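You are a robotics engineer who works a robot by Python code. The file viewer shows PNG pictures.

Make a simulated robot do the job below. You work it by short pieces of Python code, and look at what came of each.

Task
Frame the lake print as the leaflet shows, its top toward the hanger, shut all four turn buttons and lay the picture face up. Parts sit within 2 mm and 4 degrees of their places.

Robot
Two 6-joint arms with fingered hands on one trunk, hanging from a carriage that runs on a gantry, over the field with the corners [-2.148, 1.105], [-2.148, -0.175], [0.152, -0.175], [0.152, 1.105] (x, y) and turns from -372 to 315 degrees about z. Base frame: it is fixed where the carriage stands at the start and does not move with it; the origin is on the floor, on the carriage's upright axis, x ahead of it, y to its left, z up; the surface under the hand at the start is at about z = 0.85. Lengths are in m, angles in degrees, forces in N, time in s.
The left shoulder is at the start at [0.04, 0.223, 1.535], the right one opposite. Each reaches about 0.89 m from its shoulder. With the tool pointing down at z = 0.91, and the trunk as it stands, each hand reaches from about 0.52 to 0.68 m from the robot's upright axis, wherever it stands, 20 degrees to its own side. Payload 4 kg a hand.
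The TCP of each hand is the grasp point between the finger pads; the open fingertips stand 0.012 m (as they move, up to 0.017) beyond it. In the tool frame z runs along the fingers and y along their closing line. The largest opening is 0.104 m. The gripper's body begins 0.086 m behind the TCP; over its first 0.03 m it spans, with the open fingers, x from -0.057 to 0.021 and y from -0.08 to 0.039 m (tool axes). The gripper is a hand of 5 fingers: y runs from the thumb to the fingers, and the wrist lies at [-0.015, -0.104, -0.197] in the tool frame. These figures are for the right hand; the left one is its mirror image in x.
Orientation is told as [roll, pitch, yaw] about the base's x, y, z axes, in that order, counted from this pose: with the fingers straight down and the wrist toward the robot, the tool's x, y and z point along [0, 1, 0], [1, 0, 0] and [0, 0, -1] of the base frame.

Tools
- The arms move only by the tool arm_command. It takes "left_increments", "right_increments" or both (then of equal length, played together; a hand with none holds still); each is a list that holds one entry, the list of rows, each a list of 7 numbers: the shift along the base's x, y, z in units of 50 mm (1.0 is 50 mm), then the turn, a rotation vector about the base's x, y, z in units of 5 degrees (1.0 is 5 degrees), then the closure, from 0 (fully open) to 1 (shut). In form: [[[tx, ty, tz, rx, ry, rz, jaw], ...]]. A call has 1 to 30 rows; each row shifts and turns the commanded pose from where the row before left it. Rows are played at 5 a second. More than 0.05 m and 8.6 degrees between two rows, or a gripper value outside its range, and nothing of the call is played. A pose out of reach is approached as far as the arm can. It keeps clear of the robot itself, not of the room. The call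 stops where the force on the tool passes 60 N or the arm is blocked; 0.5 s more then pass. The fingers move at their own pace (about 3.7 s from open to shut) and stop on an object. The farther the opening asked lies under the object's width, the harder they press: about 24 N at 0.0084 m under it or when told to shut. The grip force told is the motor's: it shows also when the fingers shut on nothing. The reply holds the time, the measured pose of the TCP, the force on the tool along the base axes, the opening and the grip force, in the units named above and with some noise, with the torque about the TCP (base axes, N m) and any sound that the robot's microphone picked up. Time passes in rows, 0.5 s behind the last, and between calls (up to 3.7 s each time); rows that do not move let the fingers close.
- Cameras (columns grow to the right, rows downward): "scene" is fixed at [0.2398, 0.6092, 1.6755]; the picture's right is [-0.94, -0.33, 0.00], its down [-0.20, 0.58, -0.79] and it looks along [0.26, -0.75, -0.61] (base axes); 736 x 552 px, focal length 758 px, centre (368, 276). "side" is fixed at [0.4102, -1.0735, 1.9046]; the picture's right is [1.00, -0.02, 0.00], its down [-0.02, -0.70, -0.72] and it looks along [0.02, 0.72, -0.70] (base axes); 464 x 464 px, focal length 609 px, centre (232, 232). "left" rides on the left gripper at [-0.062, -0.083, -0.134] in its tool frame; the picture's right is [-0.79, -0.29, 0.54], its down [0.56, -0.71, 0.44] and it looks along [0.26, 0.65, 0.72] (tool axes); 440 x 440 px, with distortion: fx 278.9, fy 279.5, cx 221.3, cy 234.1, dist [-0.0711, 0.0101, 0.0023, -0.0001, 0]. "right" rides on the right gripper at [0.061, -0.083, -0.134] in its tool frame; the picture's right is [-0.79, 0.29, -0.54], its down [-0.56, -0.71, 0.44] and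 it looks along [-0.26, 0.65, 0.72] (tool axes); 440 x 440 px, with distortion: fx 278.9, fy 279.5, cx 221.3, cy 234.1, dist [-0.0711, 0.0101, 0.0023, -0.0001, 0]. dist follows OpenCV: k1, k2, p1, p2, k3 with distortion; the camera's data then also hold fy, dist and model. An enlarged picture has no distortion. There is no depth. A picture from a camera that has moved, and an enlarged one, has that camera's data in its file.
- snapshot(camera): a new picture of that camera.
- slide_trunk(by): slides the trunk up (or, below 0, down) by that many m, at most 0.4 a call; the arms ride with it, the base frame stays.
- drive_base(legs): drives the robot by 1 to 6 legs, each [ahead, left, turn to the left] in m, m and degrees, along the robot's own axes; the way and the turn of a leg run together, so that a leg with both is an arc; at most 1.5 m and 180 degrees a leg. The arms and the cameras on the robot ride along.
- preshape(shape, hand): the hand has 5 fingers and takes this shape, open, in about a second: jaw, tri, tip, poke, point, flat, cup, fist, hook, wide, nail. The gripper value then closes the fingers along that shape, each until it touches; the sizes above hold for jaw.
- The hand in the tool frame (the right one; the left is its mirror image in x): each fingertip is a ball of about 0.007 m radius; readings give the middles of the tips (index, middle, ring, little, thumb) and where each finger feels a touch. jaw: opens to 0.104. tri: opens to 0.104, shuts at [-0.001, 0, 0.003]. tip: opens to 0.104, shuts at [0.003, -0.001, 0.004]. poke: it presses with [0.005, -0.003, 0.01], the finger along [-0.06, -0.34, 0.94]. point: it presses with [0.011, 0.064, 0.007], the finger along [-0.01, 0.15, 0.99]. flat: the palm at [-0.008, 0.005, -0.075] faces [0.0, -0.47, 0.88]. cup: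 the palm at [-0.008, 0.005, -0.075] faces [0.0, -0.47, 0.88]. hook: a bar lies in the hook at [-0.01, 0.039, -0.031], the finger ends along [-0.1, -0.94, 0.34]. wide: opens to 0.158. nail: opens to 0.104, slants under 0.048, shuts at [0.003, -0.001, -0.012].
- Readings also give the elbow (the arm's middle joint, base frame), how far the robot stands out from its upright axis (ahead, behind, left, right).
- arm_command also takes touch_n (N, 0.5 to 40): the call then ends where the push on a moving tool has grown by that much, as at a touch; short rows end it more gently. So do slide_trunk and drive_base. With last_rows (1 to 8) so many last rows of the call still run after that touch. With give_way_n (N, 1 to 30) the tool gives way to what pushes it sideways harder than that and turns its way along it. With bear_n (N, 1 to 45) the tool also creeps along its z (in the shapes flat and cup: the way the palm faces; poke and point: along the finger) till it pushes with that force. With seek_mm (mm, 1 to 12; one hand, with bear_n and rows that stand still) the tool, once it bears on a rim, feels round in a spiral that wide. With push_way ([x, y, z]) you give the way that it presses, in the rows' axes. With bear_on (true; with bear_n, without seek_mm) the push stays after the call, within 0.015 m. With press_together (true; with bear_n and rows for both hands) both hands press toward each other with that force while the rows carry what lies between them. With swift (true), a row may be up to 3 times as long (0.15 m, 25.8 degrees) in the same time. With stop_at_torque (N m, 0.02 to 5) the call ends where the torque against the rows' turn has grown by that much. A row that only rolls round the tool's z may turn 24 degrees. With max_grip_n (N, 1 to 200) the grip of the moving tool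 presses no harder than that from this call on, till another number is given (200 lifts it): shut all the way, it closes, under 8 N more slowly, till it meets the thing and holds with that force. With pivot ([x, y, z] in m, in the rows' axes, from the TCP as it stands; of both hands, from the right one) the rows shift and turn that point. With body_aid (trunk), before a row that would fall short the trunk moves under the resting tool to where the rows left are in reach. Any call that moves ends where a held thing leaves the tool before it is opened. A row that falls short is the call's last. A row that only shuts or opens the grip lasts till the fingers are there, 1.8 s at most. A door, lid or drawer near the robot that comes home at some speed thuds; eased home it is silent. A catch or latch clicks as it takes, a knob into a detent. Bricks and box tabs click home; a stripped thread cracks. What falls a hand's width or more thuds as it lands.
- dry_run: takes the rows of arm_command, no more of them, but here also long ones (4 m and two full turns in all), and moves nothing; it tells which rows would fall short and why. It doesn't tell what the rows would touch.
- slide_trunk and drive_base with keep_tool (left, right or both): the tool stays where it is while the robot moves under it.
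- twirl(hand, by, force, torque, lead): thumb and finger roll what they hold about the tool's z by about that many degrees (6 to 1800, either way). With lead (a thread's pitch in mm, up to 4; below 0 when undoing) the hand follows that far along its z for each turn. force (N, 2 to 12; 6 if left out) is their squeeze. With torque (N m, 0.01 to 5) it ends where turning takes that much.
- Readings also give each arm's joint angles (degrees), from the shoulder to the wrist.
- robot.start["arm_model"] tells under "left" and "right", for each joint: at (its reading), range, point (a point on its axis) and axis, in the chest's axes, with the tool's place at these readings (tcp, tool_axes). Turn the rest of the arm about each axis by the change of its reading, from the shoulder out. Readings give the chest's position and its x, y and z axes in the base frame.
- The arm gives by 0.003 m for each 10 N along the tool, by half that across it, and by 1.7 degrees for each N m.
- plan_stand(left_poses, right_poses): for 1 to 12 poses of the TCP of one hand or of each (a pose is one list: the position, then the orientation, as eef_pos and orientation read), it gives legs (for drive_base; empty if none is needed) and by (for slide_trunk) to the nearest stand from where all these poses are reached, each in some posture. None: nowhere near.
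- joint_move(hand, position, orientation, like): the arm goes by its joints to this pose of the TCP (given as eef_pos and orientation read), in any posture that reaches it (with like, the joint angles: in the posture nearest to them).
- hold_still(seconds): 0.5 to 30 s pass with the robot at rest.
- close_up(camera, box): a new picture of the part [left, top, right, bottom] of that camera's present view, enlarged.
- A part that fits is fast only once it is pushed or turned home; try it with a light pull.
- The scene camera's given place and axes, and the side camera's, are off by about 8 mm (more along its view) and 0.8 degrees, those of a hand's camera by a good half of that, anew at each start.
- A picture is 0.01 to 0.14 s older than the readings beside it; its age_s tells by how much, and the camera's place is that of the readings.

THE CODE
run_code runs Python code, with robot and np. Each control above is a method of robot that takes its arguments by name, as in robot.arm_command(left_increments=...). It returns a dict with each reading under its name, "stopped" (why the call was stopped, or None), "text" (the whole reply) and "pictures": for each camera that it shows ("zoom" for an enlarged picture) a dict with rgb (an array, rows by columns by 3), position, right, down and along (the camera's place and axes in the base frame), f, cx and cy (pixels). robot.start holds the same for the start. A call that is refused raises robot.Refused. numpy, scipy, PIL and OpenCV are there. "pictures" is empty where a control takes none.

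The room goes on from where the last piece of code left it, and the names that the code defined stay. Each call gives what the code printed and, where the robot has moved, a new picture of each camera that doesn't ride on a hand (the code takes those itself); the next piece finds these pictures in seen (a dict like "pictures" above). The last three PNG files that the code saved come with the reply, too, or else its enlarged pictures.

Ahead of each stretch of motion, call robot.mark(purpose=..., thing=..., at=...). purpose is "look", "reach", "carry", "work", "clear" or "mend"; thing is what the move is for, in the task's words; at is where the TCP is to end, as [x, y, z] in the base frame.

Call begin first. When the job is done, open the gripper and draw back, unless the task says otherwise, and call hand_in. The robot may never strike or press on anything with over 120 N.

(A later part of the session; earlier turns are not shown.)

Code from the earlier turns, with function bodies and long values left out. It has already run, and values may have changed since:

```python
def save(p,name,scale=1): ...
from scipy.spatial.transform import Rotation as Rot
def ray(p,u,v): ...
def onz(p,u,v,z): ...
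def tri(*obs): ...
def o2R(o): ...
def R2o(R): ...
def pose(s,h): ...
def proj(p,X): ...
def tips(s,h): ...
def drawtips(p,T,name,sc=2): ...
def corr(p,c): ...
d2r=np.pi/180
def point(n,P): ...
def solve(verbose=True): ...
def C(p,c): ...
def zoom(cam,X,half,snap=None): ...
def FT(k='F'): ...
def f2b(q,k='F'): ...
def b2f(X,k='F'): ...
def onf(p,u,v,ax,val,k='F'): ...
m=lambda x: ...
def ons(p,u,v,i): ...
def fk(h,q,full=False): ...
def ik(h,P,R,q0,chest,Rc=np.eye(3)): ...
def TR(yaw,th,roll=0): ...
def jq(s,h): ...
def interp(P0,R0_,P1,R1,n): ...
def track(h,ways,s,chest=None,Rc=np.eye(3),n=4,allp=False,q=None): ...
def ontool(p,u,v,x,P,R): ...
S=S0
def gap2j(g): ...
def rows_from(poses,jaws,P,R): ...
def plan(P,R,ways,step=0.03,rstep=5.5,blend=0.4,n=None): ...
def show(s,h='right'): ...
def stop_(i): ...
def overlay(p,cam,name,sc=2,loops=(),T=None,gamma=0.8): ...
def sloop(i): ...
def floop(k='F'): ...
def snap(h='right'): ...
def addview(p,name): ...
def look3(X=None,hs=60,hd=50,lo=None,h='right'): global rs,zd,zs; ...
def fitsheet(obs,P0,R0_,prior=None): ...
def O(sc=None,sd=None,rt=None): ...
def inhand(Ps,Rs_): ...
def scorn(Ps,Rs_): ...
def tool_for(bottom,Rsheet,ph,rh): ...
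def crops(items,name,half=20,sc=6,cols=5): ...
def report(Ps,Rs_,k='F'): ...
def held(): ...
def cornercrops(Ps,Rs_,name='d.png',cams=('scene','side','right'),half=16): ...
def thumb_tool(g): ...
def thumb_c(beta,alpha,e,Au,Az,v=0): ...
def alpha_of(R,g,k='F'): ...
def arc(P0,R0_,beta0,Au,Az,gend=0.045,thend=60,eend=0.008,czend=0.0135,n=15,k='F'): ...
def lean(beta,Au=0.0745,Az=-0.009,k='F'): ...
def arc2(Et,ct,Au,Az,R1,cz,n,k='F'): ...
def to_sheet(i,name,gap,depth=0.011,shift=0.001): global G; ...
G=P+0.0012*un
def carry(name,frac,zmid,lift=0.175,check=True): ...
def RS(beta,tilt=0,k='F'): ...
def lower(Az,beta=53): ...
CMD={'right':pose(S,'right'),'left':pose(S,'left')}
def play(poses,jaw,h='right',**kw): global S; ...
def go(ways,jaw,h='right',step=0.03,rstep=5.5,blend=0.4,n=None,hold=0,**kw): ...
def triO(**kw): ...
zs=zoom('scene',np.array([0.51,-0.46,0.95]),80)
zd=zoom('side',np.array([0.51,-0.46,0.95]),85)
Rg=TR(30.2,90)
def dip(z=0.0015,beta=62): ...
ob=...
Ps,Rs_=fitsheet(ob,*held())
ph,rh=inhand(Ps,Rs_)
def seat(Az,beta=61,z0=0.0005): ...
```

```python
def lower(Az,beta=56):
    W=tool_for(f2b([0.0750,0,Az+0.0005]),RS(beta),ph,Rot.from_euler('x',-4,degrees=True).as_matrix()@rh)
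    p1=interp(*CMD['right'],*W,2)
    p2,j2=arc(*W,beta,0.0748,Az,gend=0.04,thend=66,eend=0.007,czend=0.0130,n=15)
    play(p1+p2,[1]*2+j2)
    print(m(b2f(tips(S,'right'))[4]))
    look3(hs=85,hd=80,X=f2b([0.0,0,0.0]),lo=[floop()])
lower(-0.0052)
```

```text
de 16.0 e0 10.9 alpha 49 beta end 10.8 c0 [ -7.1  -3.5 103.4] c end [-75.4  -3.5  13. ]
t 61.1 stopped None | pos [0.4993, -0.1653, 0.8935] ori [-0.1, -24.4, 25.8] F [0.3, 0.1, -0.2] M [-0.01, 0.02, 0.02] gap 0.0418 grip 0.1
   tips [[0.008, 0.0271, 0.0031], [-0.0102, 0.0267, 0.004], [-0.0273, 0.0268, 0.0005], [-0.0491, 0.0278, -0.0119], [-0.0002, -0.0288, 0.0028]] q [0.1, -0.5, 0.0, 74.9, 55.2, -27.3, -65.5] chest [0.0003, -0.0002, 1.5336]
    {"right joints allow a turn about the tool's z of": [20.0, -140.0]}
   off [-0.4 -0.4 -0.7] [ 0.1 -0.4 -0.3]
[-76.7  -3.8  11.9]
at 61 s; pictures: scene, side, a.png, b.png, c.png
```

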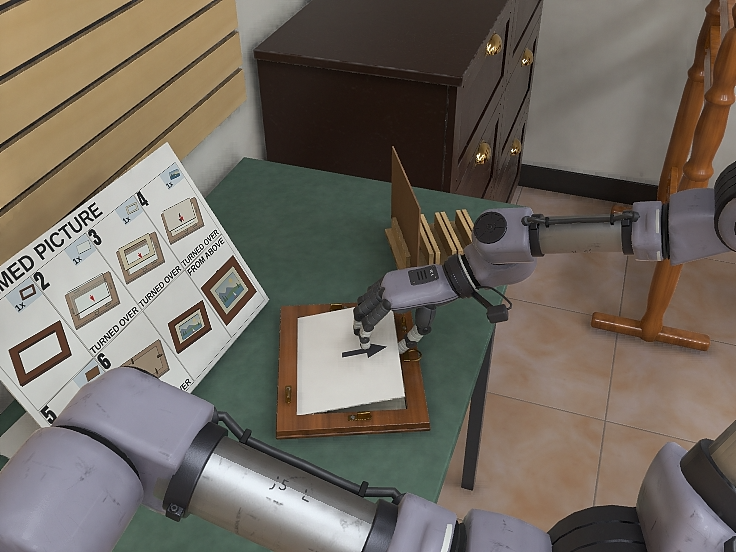

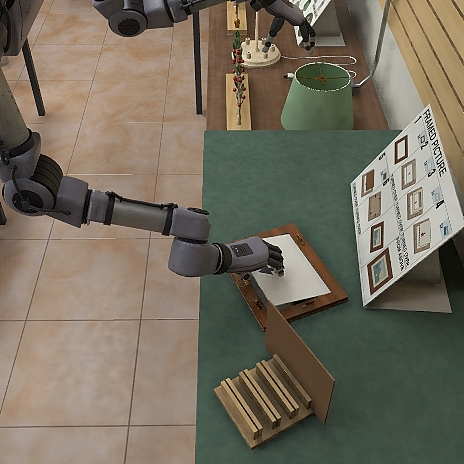

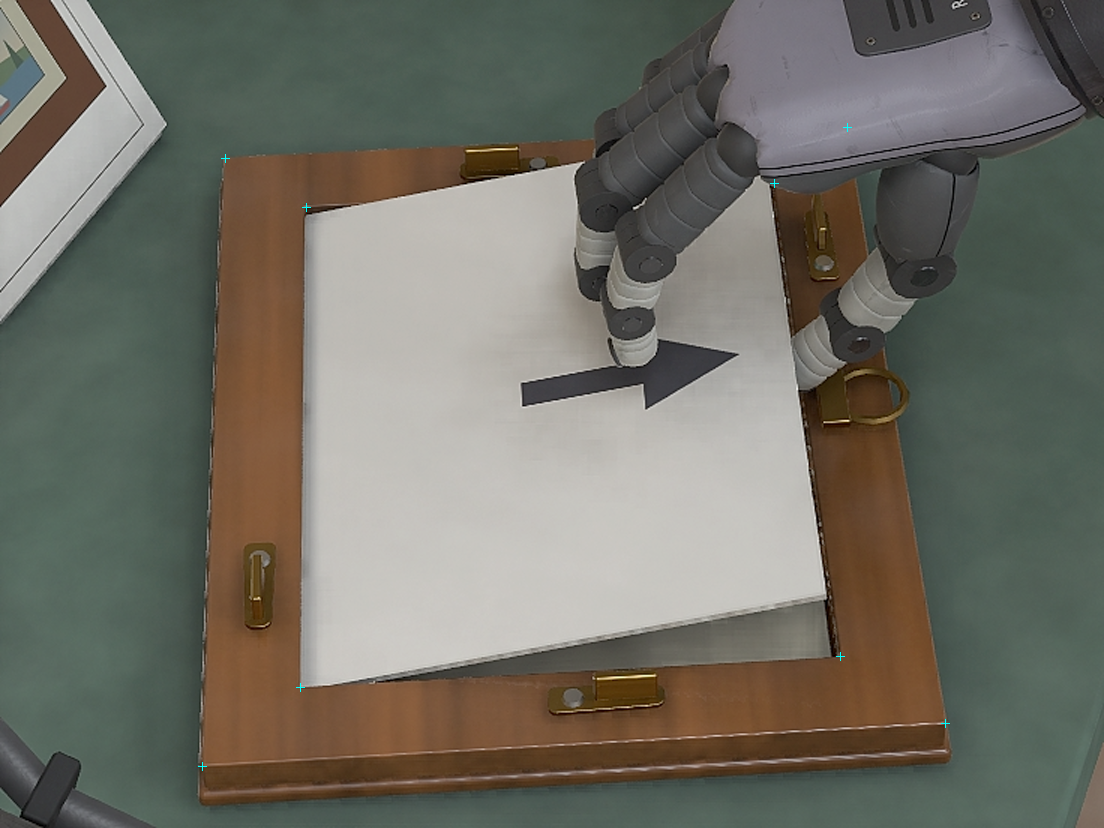

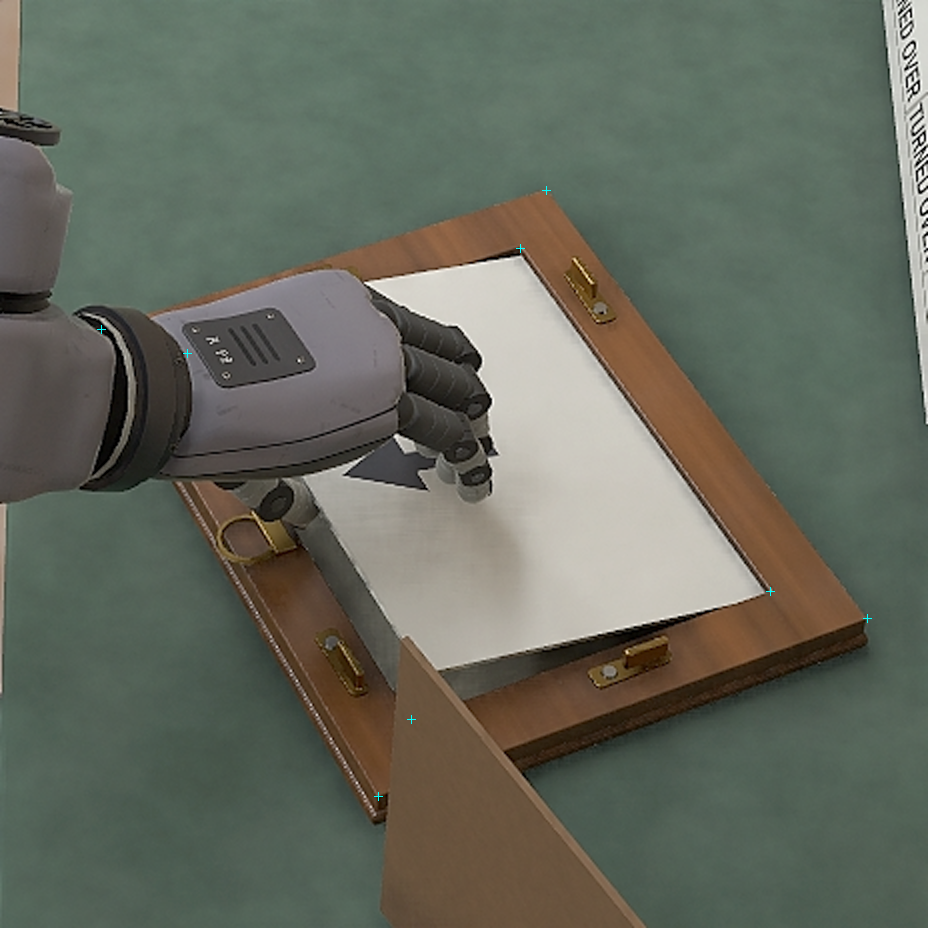

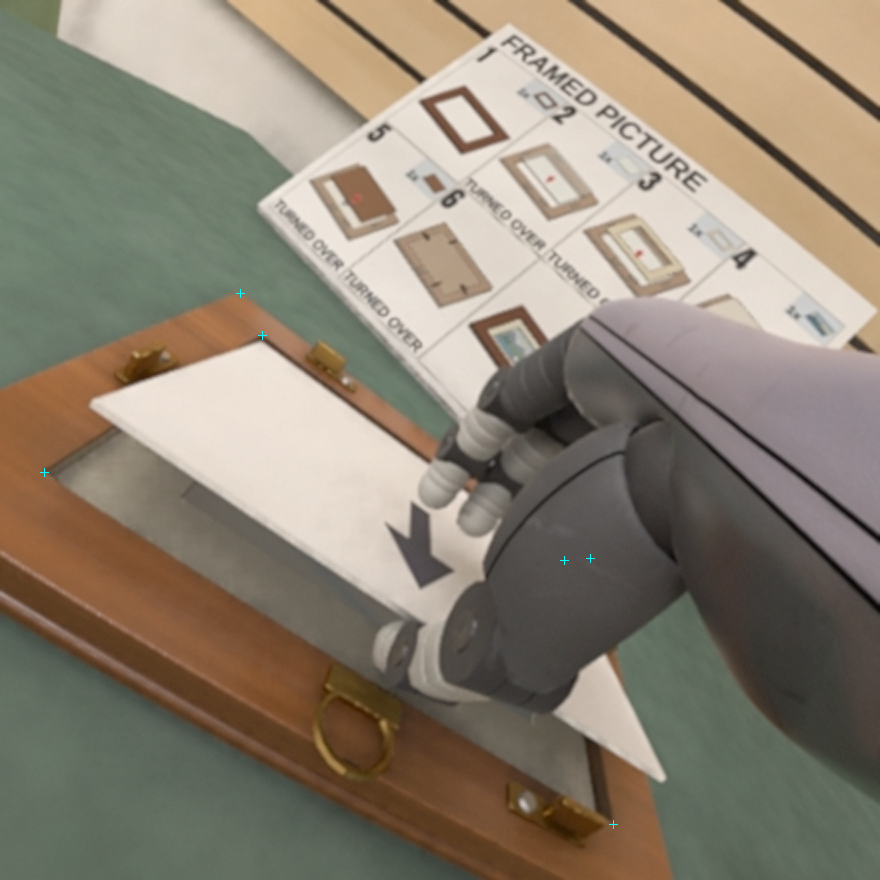

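```python
def withdraw(name):
    P,R=CMD['right'];RF=FT()[1]
    e=P+RF@[-0.012,0,0.001]
    robot.mark(purpose='clear',thing=name,at=list(e))
    go([(e,R)],gap2j(0.04),n=5,step=0.004)
    print(m(b2f(tips(S,'right'))[4]))
    look3(hs=85,hd=80,X=f2b([0.0,0,0.0]),lo=[floop()])
withdraw('lake print')
```

```text
t 62.6 stopped None | pos [0.4889, -0.1692, 0.8949] ori [-0.2, -24.4, 25.9] F [-0.4, 0.4, 0.1] M [0.01, -0.02, -0.02] gap 0.0415 grip 0.0
   tips [[0.008, 0.0271, 0.0031], [-0.0102, 0.0267, 0.004], [-0.0273, 0.0268, 0.0005], [-0.0491, 0.0278, -0.0119], [-0.0001, -0.0281, 0.0028]] q [-1.9, 0.1, 0.0, 77.1, 55.6, -27.5, -65.4] chest [0.0003, -0.0002, 1.5336]
    {"right joints allow a turn about the tool's z of": [20.0, -140.0]}
   off [ 0.3  0.5 -0.1] [-0.  -0.3 -0.2]
[-87.2  -3.2  13.6]
at 63 s; pictures: scene, side, a.png, b.png, c.png
```

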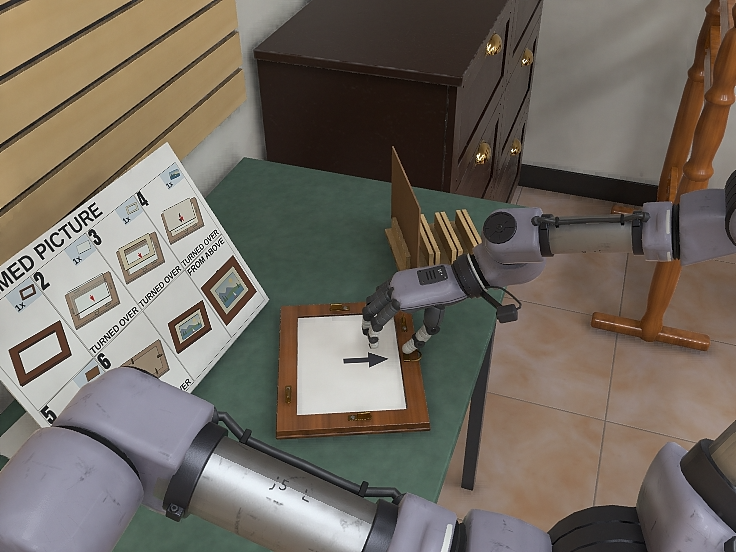

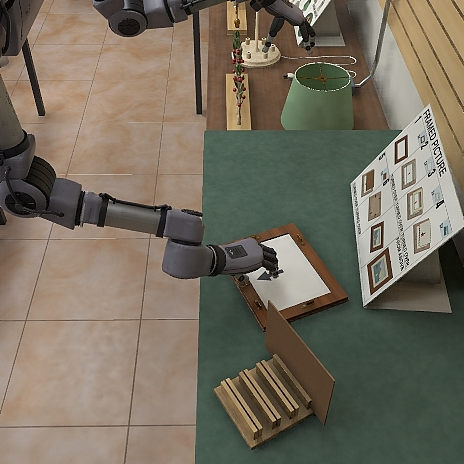

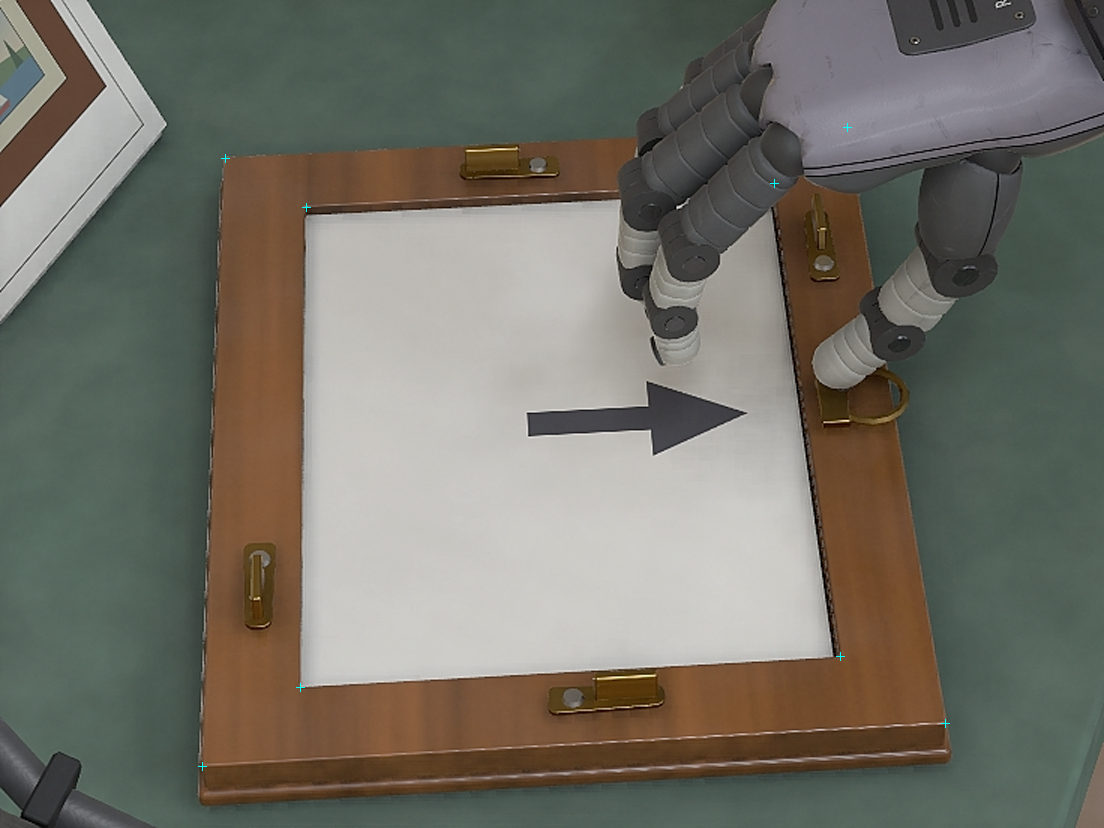

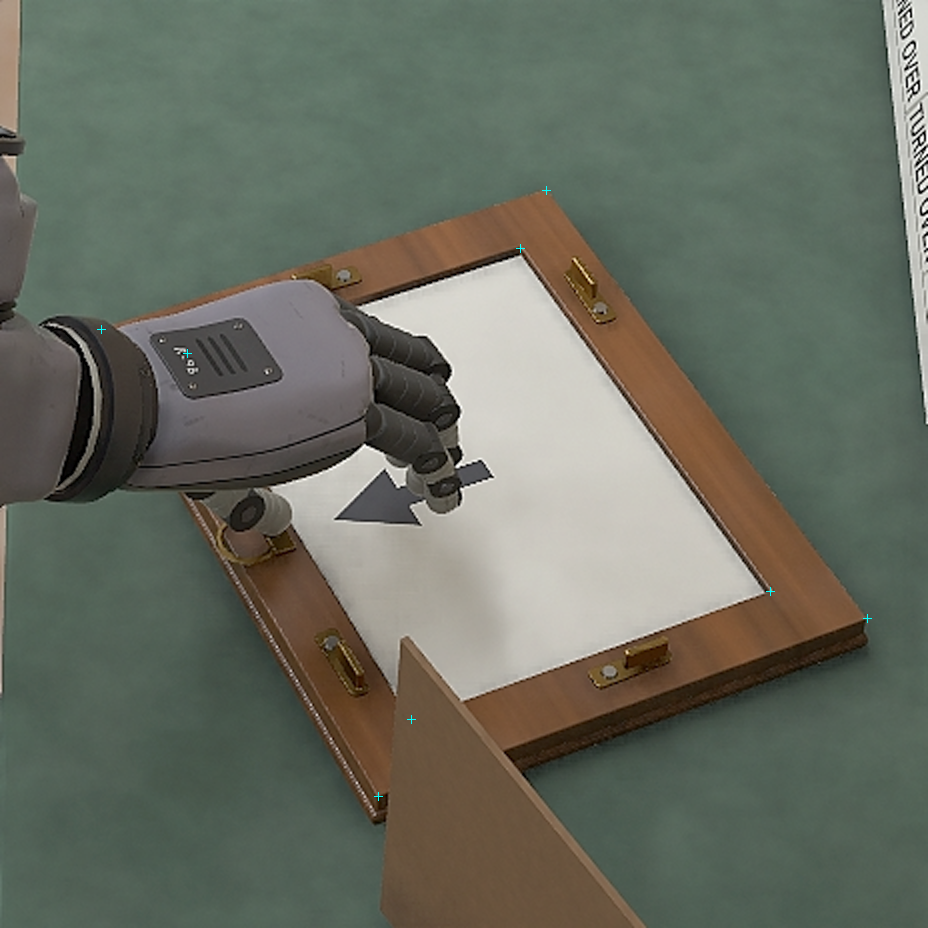

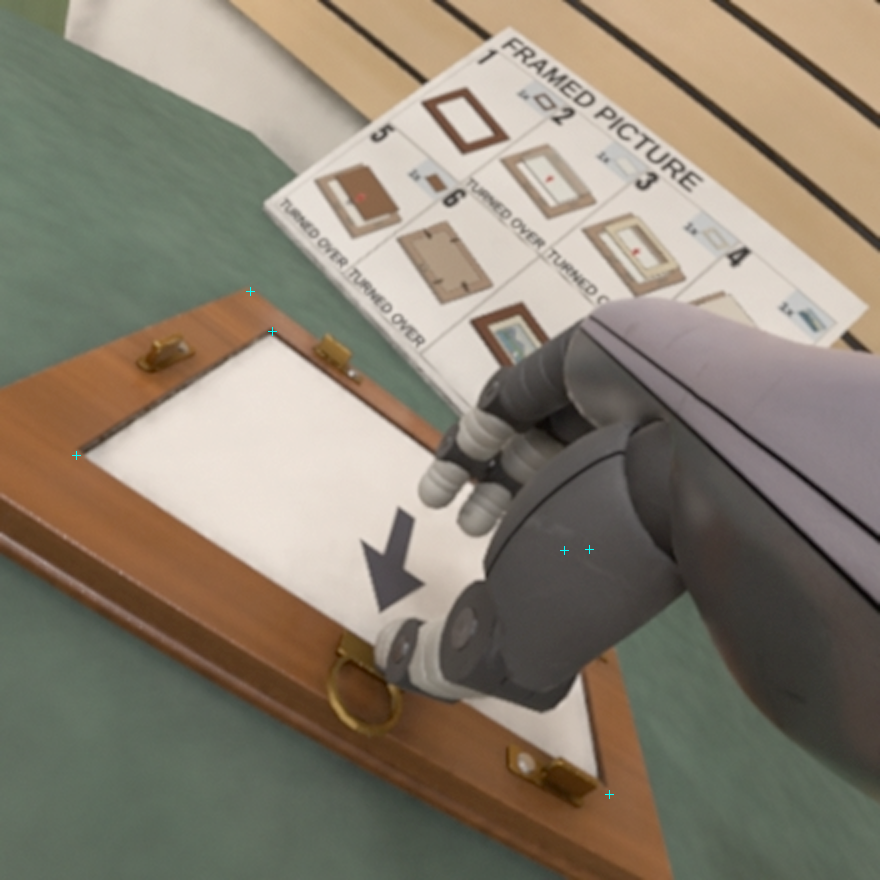

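```python
print(triO(sc=(747,413),sd=(334,519),rt=(380,612)),triO(sc=(528,436),sd=(483,459),rt=(399,506)))
to_sheet(0,'backing board',0.018,depth=0.012,shift=0)
go([(G,Rg)],1.0,n=1,hold=4,max_grip_n=10)
```

```text
(array([-58.8,   0.4,  -2.6]), [0.2, 0.8, 0.9]) (array([ 8.8,  4.9, -2.7]), [0.4, 0.5, 0.6])
t 65.6 stopped None | pos [0.5489, -0.433, 1.0373] ori [0.2, 0.2, 30.1] F [0.5, 0.8, 0.0] M [0.03, 0.01, 0.0] gap 0.0194 grip 0.1
   tips [[0.0067, 0.0158, 0.0037], [-0.0107, 0.0152, 0.0028], [-0.0273, 0.017, 0.0002], [-0.0468, 0.0171, -0.0122], [0.0004, -0.0171, 0.0031]] q [18.9, 28.7, 0.0, 74.5, 50.7, -66.4, -41.3] chest [0.0003, -0.0002, 1.5336]
    {"right joints allow a turn about the tool's z of": [160.0, -40.0]}
   off [-2.4  3.3  0.5] [ 0.1  0.3 -0.1]
t 67.4 stopped None | pos [0.5486, -0.436, 1.004] ori [0.2, 0.2, 30.1] F [-0.1, -0.6, 0.6] M [0.01, -0.05, -0.03] gap 0.0194 grip 0.0
   tips [[0.0067, 0.0158, 0.0037], [-0.0107, 0.0152, 0.0028], [-0.0273, 0.017, 0.0002], [-0.0468, 0.0171, -0.0122], [0.0004, -0.0171, 0.0031]] q [20.6, 26.9, 0.0, 66.8, 51.0, -62.7, -46.6] chest [0.0003, -0.0002, 1.5336]
    {"right joints allow a turn about the tool's z of": [150.0, -30.0]}
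   off [-2.7  0.3  1.2] [ 0.1  0.3 -0.1]
[ 1.6 -2.2 -1.2]
t 69.1 stopped None | pos [0.5531, -0.436, 1.0029] ori [0.0, -0.3, 30.3] F [-0.5, 0.2, 0.7] M [-0.04, 0.02, 0.16] gap 0.0019 grip 10.1
   tips [[0.005, 0.0047, 0.003], [-0.0099, 0.0046, 0.0025], [-0.0255, 0.0051, 0.0004], [-0.044, 0.0045, -0.0119], [-0.0002, -0.0089, 0.0025]] q [21.0, 26.8, 0.0, 66.0, 51.4, -62.2, -47.7] chest [0.0003, -0.0002, 1.5336]
    {'left_mean force': [0.23, -0.03, 0.18], 'right_mean force': [-0.05, -0.1, 0.12], 'right_touch': [[0.0059, -0.0008, 0.0022], [-0.01, -0.0012, 0.0033], [-0.0263, -0.0008, -0.0002], [-0.0435, -0.0012, -0.0106], [-0.0001, -0.0043, 0.0021]], "right joints allow a turn about the tool's z of": [150.0, -30.0]}
   off [1.8 0.3 0.1] [ 0.2 -0.3  0.1]
at 69 s; pictures: scene, side
```

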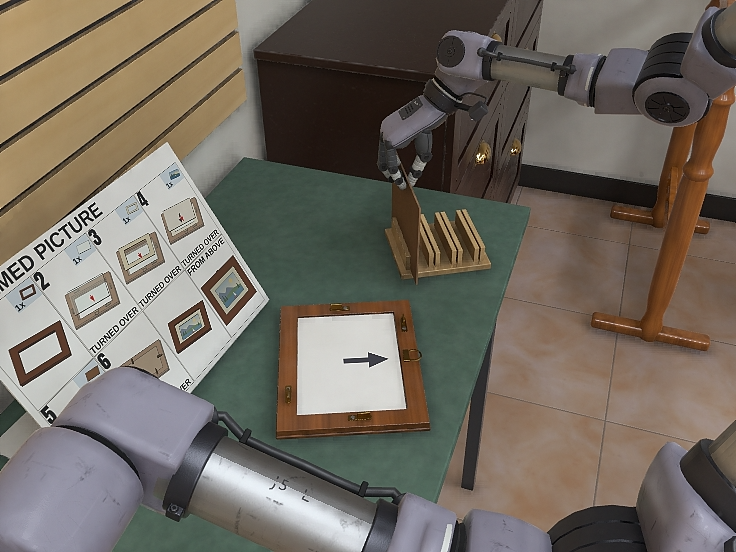

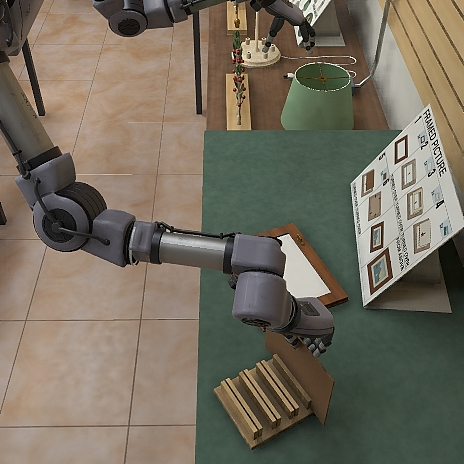

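```python
ph=np.array([0.0005,0.0015,-0.012]);rh=Rot.from_rotvec(np.array([8,0,9])*d2r).as_matrix()
Pt,Rt=tool_for(f2b([0.066,0.002,0.021]),RS(62,1.0),ph,rh)
P,R=CMD['right'];up=P+[0,0,0.062];mid=interp(up,R,Pt,Rt,2)[0];mid[0][2]=1.055
ps=[(P+[0,0,0.004],R)]+plan(P,R,[(up,R),mid,(Pt,Rt)],0.027,5,blend=0.4)
robot.mark(purpose='carry',thing='backing board',at=list(Pt))
play(ps,1.0)
look3(hs=85,hd=85,X=f2b([0.03,0,0.03]),lo=[floop(),scorn(*held())])
```

```text
t 73.0 stopped None | pos [0.548, -0.145, 1.0107] ori [-4.8, -35.8, 33.3] F [-0.4, -1.3, -0.8] M [-0.02, 0.02, 0.03] gap 0.0015 grip 11.0
   tips [[0.0057, 0.0058, 0.0041], [-0.0099, 0.0046, 0.0025], [-0.026, 0.0025, -0.0003], [-0.0444, 0.0024, -0.0115], [0.0007, -0.0082, 0.0024]] q [0.0, -0.7, 0.0, 90.6, 56.5, -33.8, -65.5] chest [0.0003, -0.0003, 1.5336]
    {'right_touch': [[0.0067, 0.0005, 0.0027], [-0.0088, -0.0015, 0.0019], [-0.0251, -0.0025, -0.0009], None, [0.0, -0.0032, 0.0023]], "right joints allow a turn about the tool's z of": [30.0, -140.0]}
   off [ 1.2 -1.6 -0.9] [-0.1 -0.1 -0.2]
at 73 s; pictures: scene, side, a.png, b.png, c.png
```

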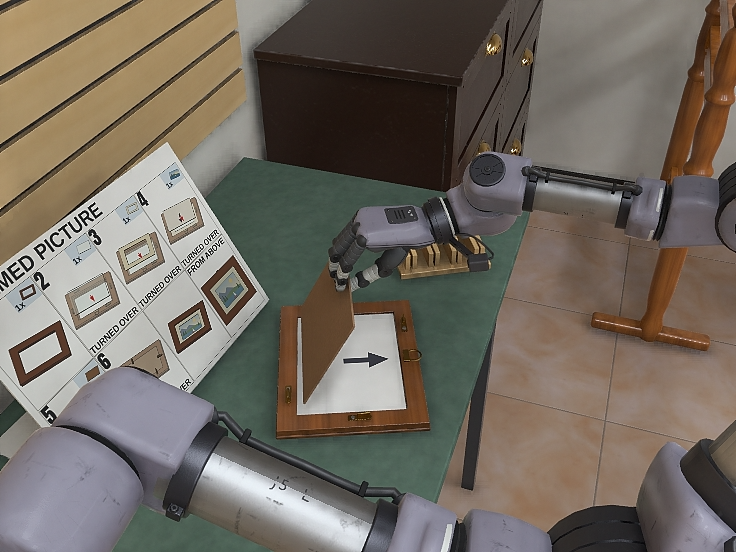

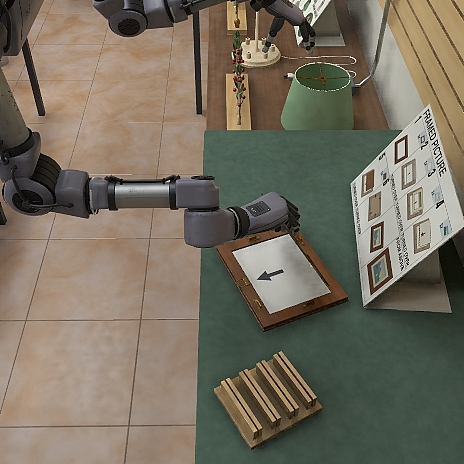

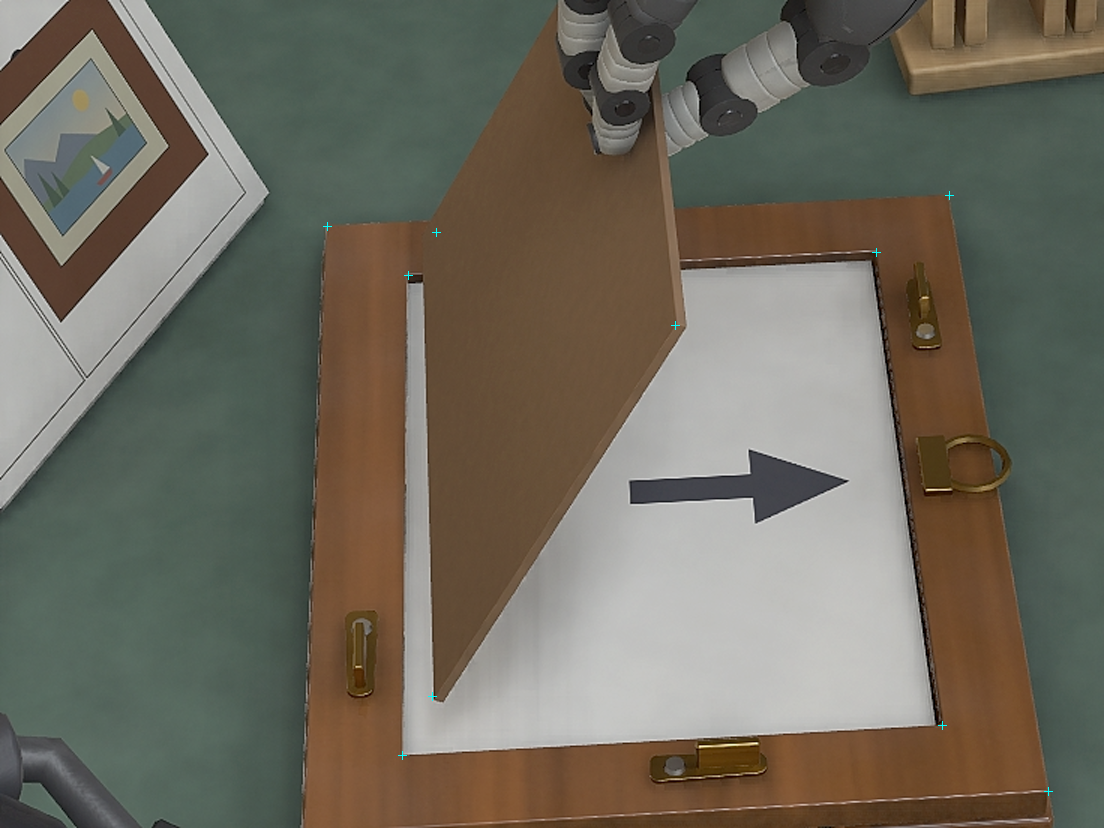

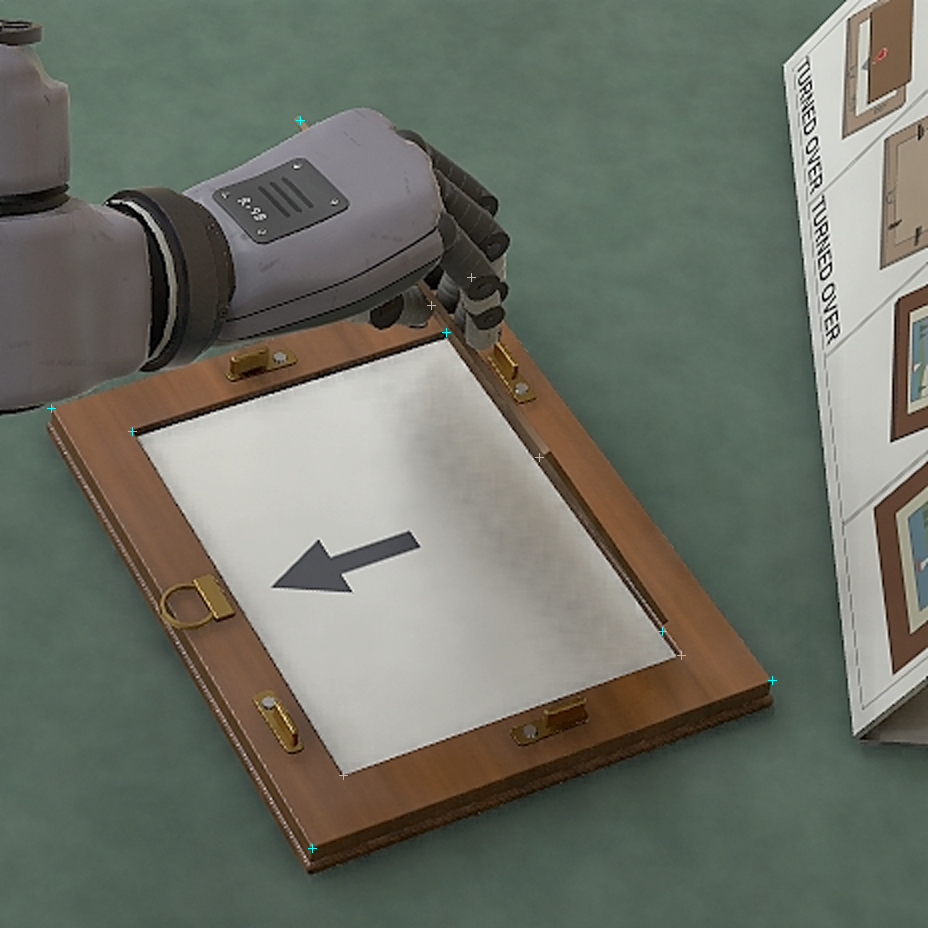

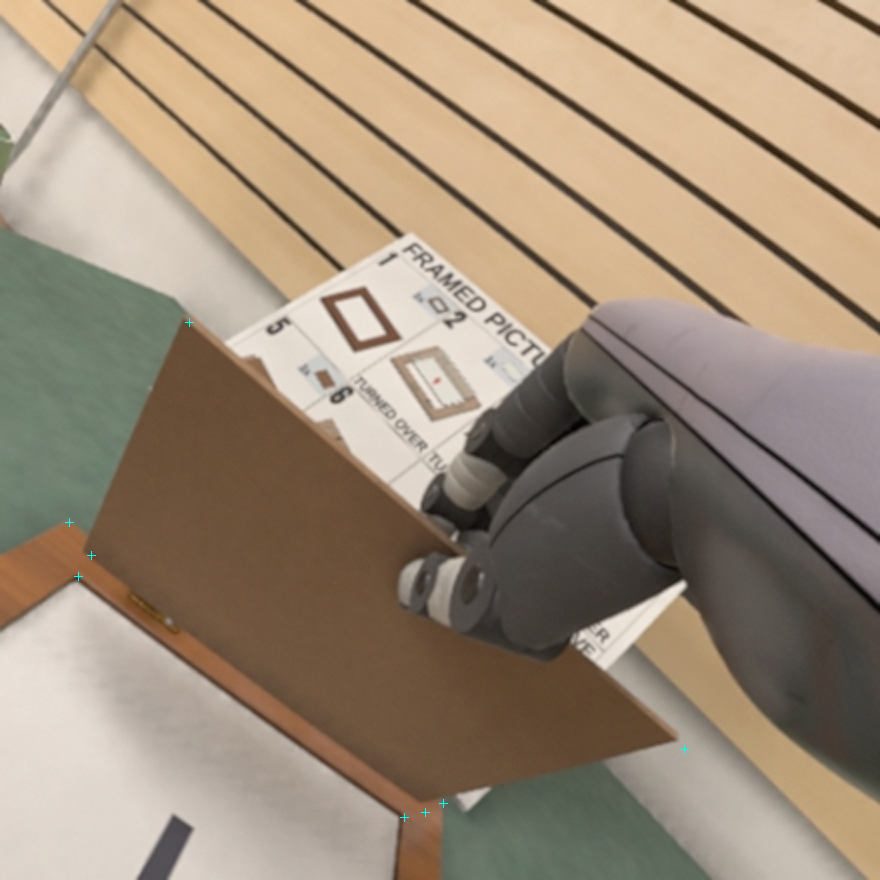

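```python
ob=O({'t+':(681,327),'b+':(438,701),'b-':(428,234)},{'t+':(299,121),'t-':(546,455),'b-':(666,624)},{'t+':(186,316),'t-':(679,737),'b+':(85,551),'b-':(421,801)})
Ps,Rs_=fitsheet(ob,*held());ph,rh=inhand(Ps,Rs_);report(Ps,Rs_)
W0=tool_for(f2b([0.070,0.0025,0.008]),RS(60.5,1.3),ph,rh)
W=tool_for(f2b([0.0715,0.0018,0.002]),RS(60,1.3),ph,rh)
go([W0,W],1.0,n=6,step=0.005,rstep=2)
report(*held())
look3(hs=85,hd=85,X=f2b([0.03,0,0.03]),lo=[floop(),scorn(*held())])
cornercrops(*held(),'b.png')
```

```text
res {'t+sc': [-0.4, -0.9], 'b+sc': [-0.3, 0.1], 'b-sc': [-0.6, 1.1], 't+si': [-1.4, -1.1], 't-si': [-0.1, -2.0], 'b-si': [0.1, -0.3], 't+ri': [-0.5, 1.0], 't-ri': [0.5, 1.0], 'b+ri': [0.2, 0.9], 'b-ri': [0.8, 1.2]}
in hand [  1.4   2.9 -12. ] [8.1 0.6 7.8]
corners t+ t- b- b+ [[-5.7, 99.9, 156.1], [-1.9, -102.3, 153.5], [69.3, -99.3, 19.5], [65.4, 103.0, 22.1]] beta 62.0
t 74.7 stopped None | pos [0.5488, -0.1436, 0.9904] ori [-4.5, -37.8, 32.2] F [-0.2, 0.5, -0.7] M [0.02, 0.0, 0.01] gap 0.0021 grip 9.7
   tips [[0.0057, 0.0058, 0.0041], [-0.0102, 0.0044, 0.0017], [-0.0264, 0.0026, -0.0005], [-0.0444, 0.0024, -0.0115], [0.0007, -0.0082, 0.0024]] q [0.6, 0.4, 0.0, 85.5, 66.6, -30.2, -74.7] chest [0.0003, -0.0002, 1.5336]
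    {'right_touch': [[0.0072, 0.0008, 0.0034], [-0.0095, -0.0008, 0.002], [-0.0254, -0.0028, -0.0011], None, [-0.0008, -0.0032, 0.0039]], "right joints allow a turn about the tool's z of": [30.0, -140.0]}
   off [1.  1.5 1. ] [-0.   0.1  0.2]
corners t+ t- b- b+ [[-3.3, 100.9, 136.7], [-2.5, -101.4, 132.1], [73.2, -98.2, 0.6], [72.4, 104.1, 5.1]] beta 60.1
at 75 s; pictures: scene, side, a.png, c.png, b.png
```

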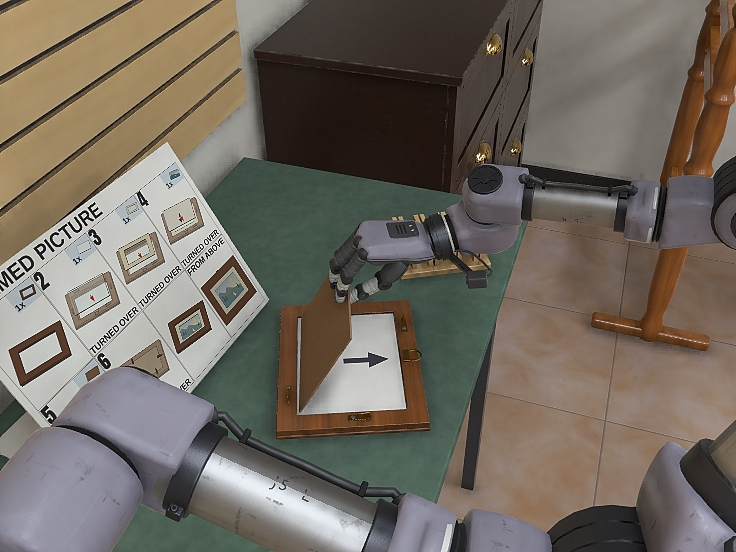

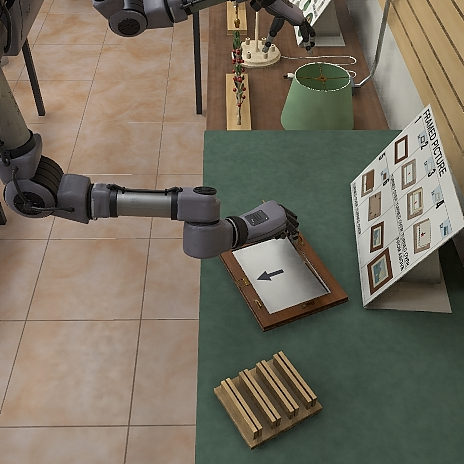

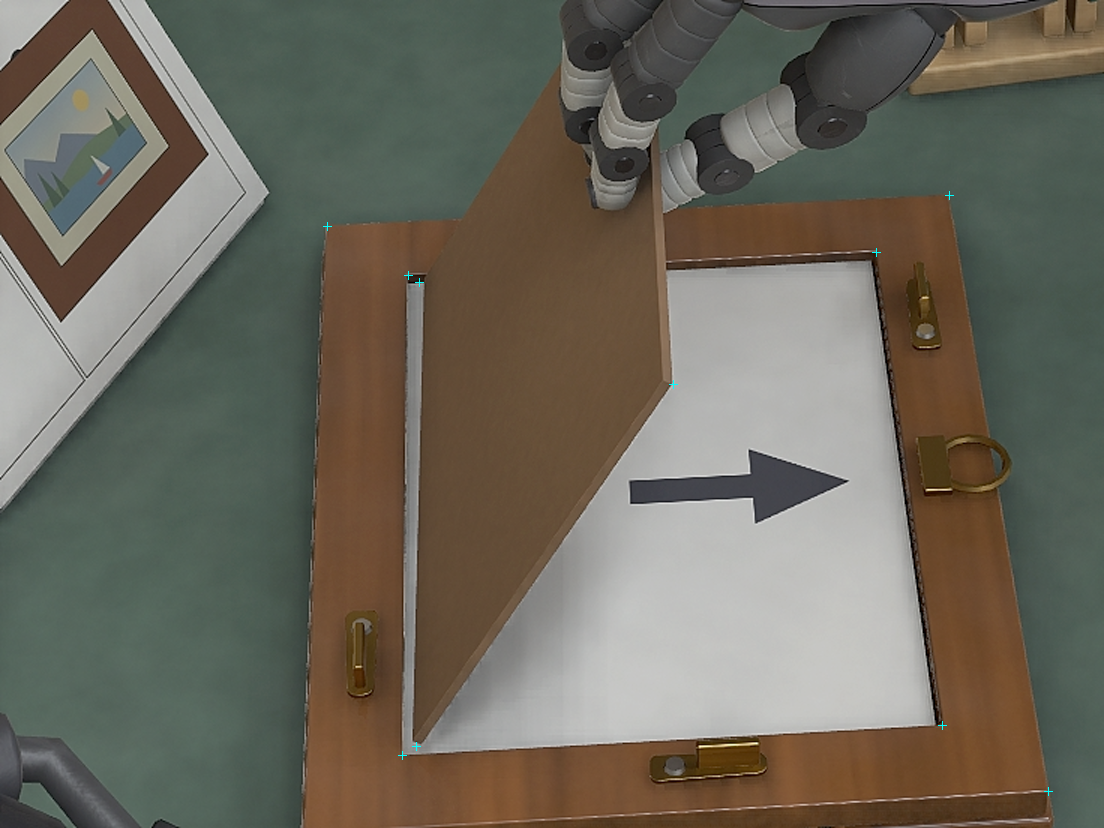

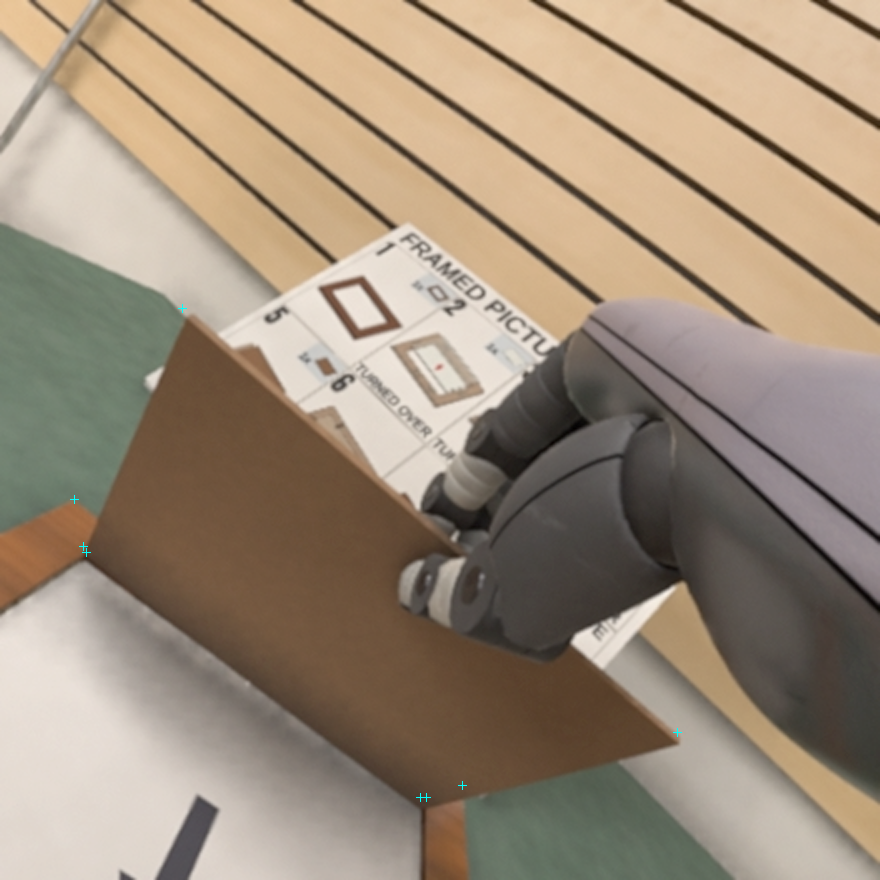

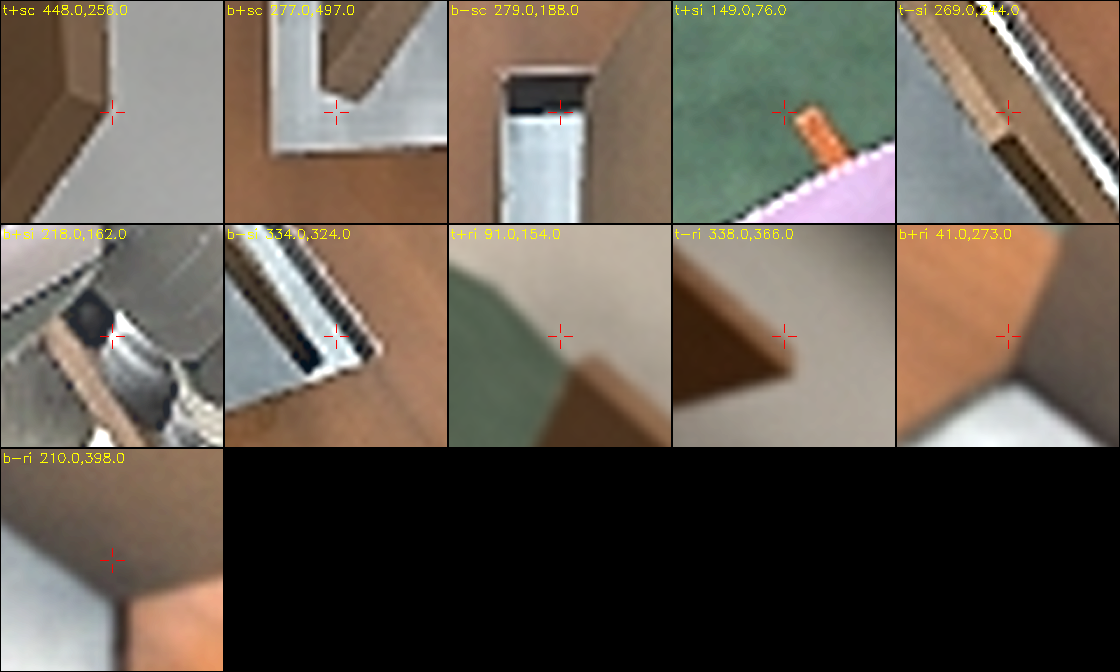

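```python
ob=[('t+','scene',zs,444.7,254),('b+','scene',zs,277.4,494.7),('b-','scene',zs,285.5,185),('t+','side',zd,151.6,75.5),('t-','side',zd,268.2,248),('b-','side',zd,330.7,328.5),('t+','right',rs,94.3,157.3),('t-','right',rs,339.7,370)]
Ps,Rs_=fitsheet(ob,*held());report(Ps,Rs_)
Ps,Rs_=fitsheet(ob[:6],*held());ph,rh=inhand(Ps,Rs_);report(Ps,Rs_)
```

```text
res {'t+sc': [-0.3, -0.3], 'b+sc': [0.0, -0.5], 'b-sc': [0.2, 1.1], 't+si': [0.0, 1.4], 't-si': [-0.6, -0.7], 'b-si': [1.1, 0.4], 't+ri': [-0.5, -0.5], 't-ri': [0.5, -0.4]}
corners t+ t- b- b+ [[-1.8, 99.1, 136.2], [-4.3, -103.1, 131.5], [70.0, -101.0, -0.8], [72.6, 101.2, 3.8]] beta 60.7
res {'t+sc': [-0.2, -0.2], 'b+sc': [0.1, -0.5], 'b-sc': [0.3, 0.8], 't+si': [-0.1, 1.0], 't-si': [-0.7, -1.2], 'b-si': [1.0, 0.1]}
in hand [ -0.1   2.4 -11.8] [8.7 0.1 8.6]
corners t+ t- b- b+ [[-1.8, 99.3, 136.3], [-4.3, -102.9, 131.8], [70.0, -100.9, -0.6], [72.5, 101.4, 4.0]] beta 60.7
at 75 s; pictures: none, as the robot has not moved
```

```python
CMD['right']=interp(*CMD['right'],*pose(S,'right'),2)[0]
W0=tool_for(f2b([0.0722,-0.0013,0.0005]),RS(60,1.3),ph,rh)
W=tool_for(f2b([0.0740,-0.0010,-0.002]),RS(59,0),ph,rh)
play(interp(*CMD['right'],*W0,2)+interp(*W0,*W,3),1.0)
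report(*held())
look3(hs=85,hd=85,X=f2b([0.03,0,0.03]),lo=[floop(),scorn(*held())])
cornercrops(*held(),'b.png')
```

```text
t 76.0 stopped None | pos [0.5486, -0.1439, 0.9849] ori [-6.2, -39.2, 33.8] F [-0.8, 0.2, -0.9] M [-0.01, 0.02, -0.01] gap 0.0014 grip 9.6
   tips [[0.0057, 0.0058, 0.0041], [-0.0099, 0.005, 0.0029], [-0.0264, 0.0026, -0.0005], [-0.0444, 0.0024, -0.0115], [0.0007, -0.0082, 0.0024]] q [0.7, 1.4, 0.0, 84.0, 73.0, -29.5, -81.4] chest [0.0003, -0.0002, 1.5336]
    {'right_touch': [[0.0068, 0.0014, 0.0034], [-0.0096, -0.0008, 0.0026], [-0.0248, -0.0025, -0.001], None, [-0.0001, -0.0036, 0.0021]], "right joints allow a turn about the tool's z of": [30.0, -130.0]}
   off [ 0.8 -0.6  0.3] [ 0.2  0.2 -0.2]
corners t+ t- b- b+ [[-3.4, 99.3, 128.8], [-3.9, -103.0, 128.0], [74.0, -102.7, -2.2], [74.6, 99.6, -1.4]] beta 59.1
at 76 s; pictures: scene, side, a.png, c.png, b.png
```

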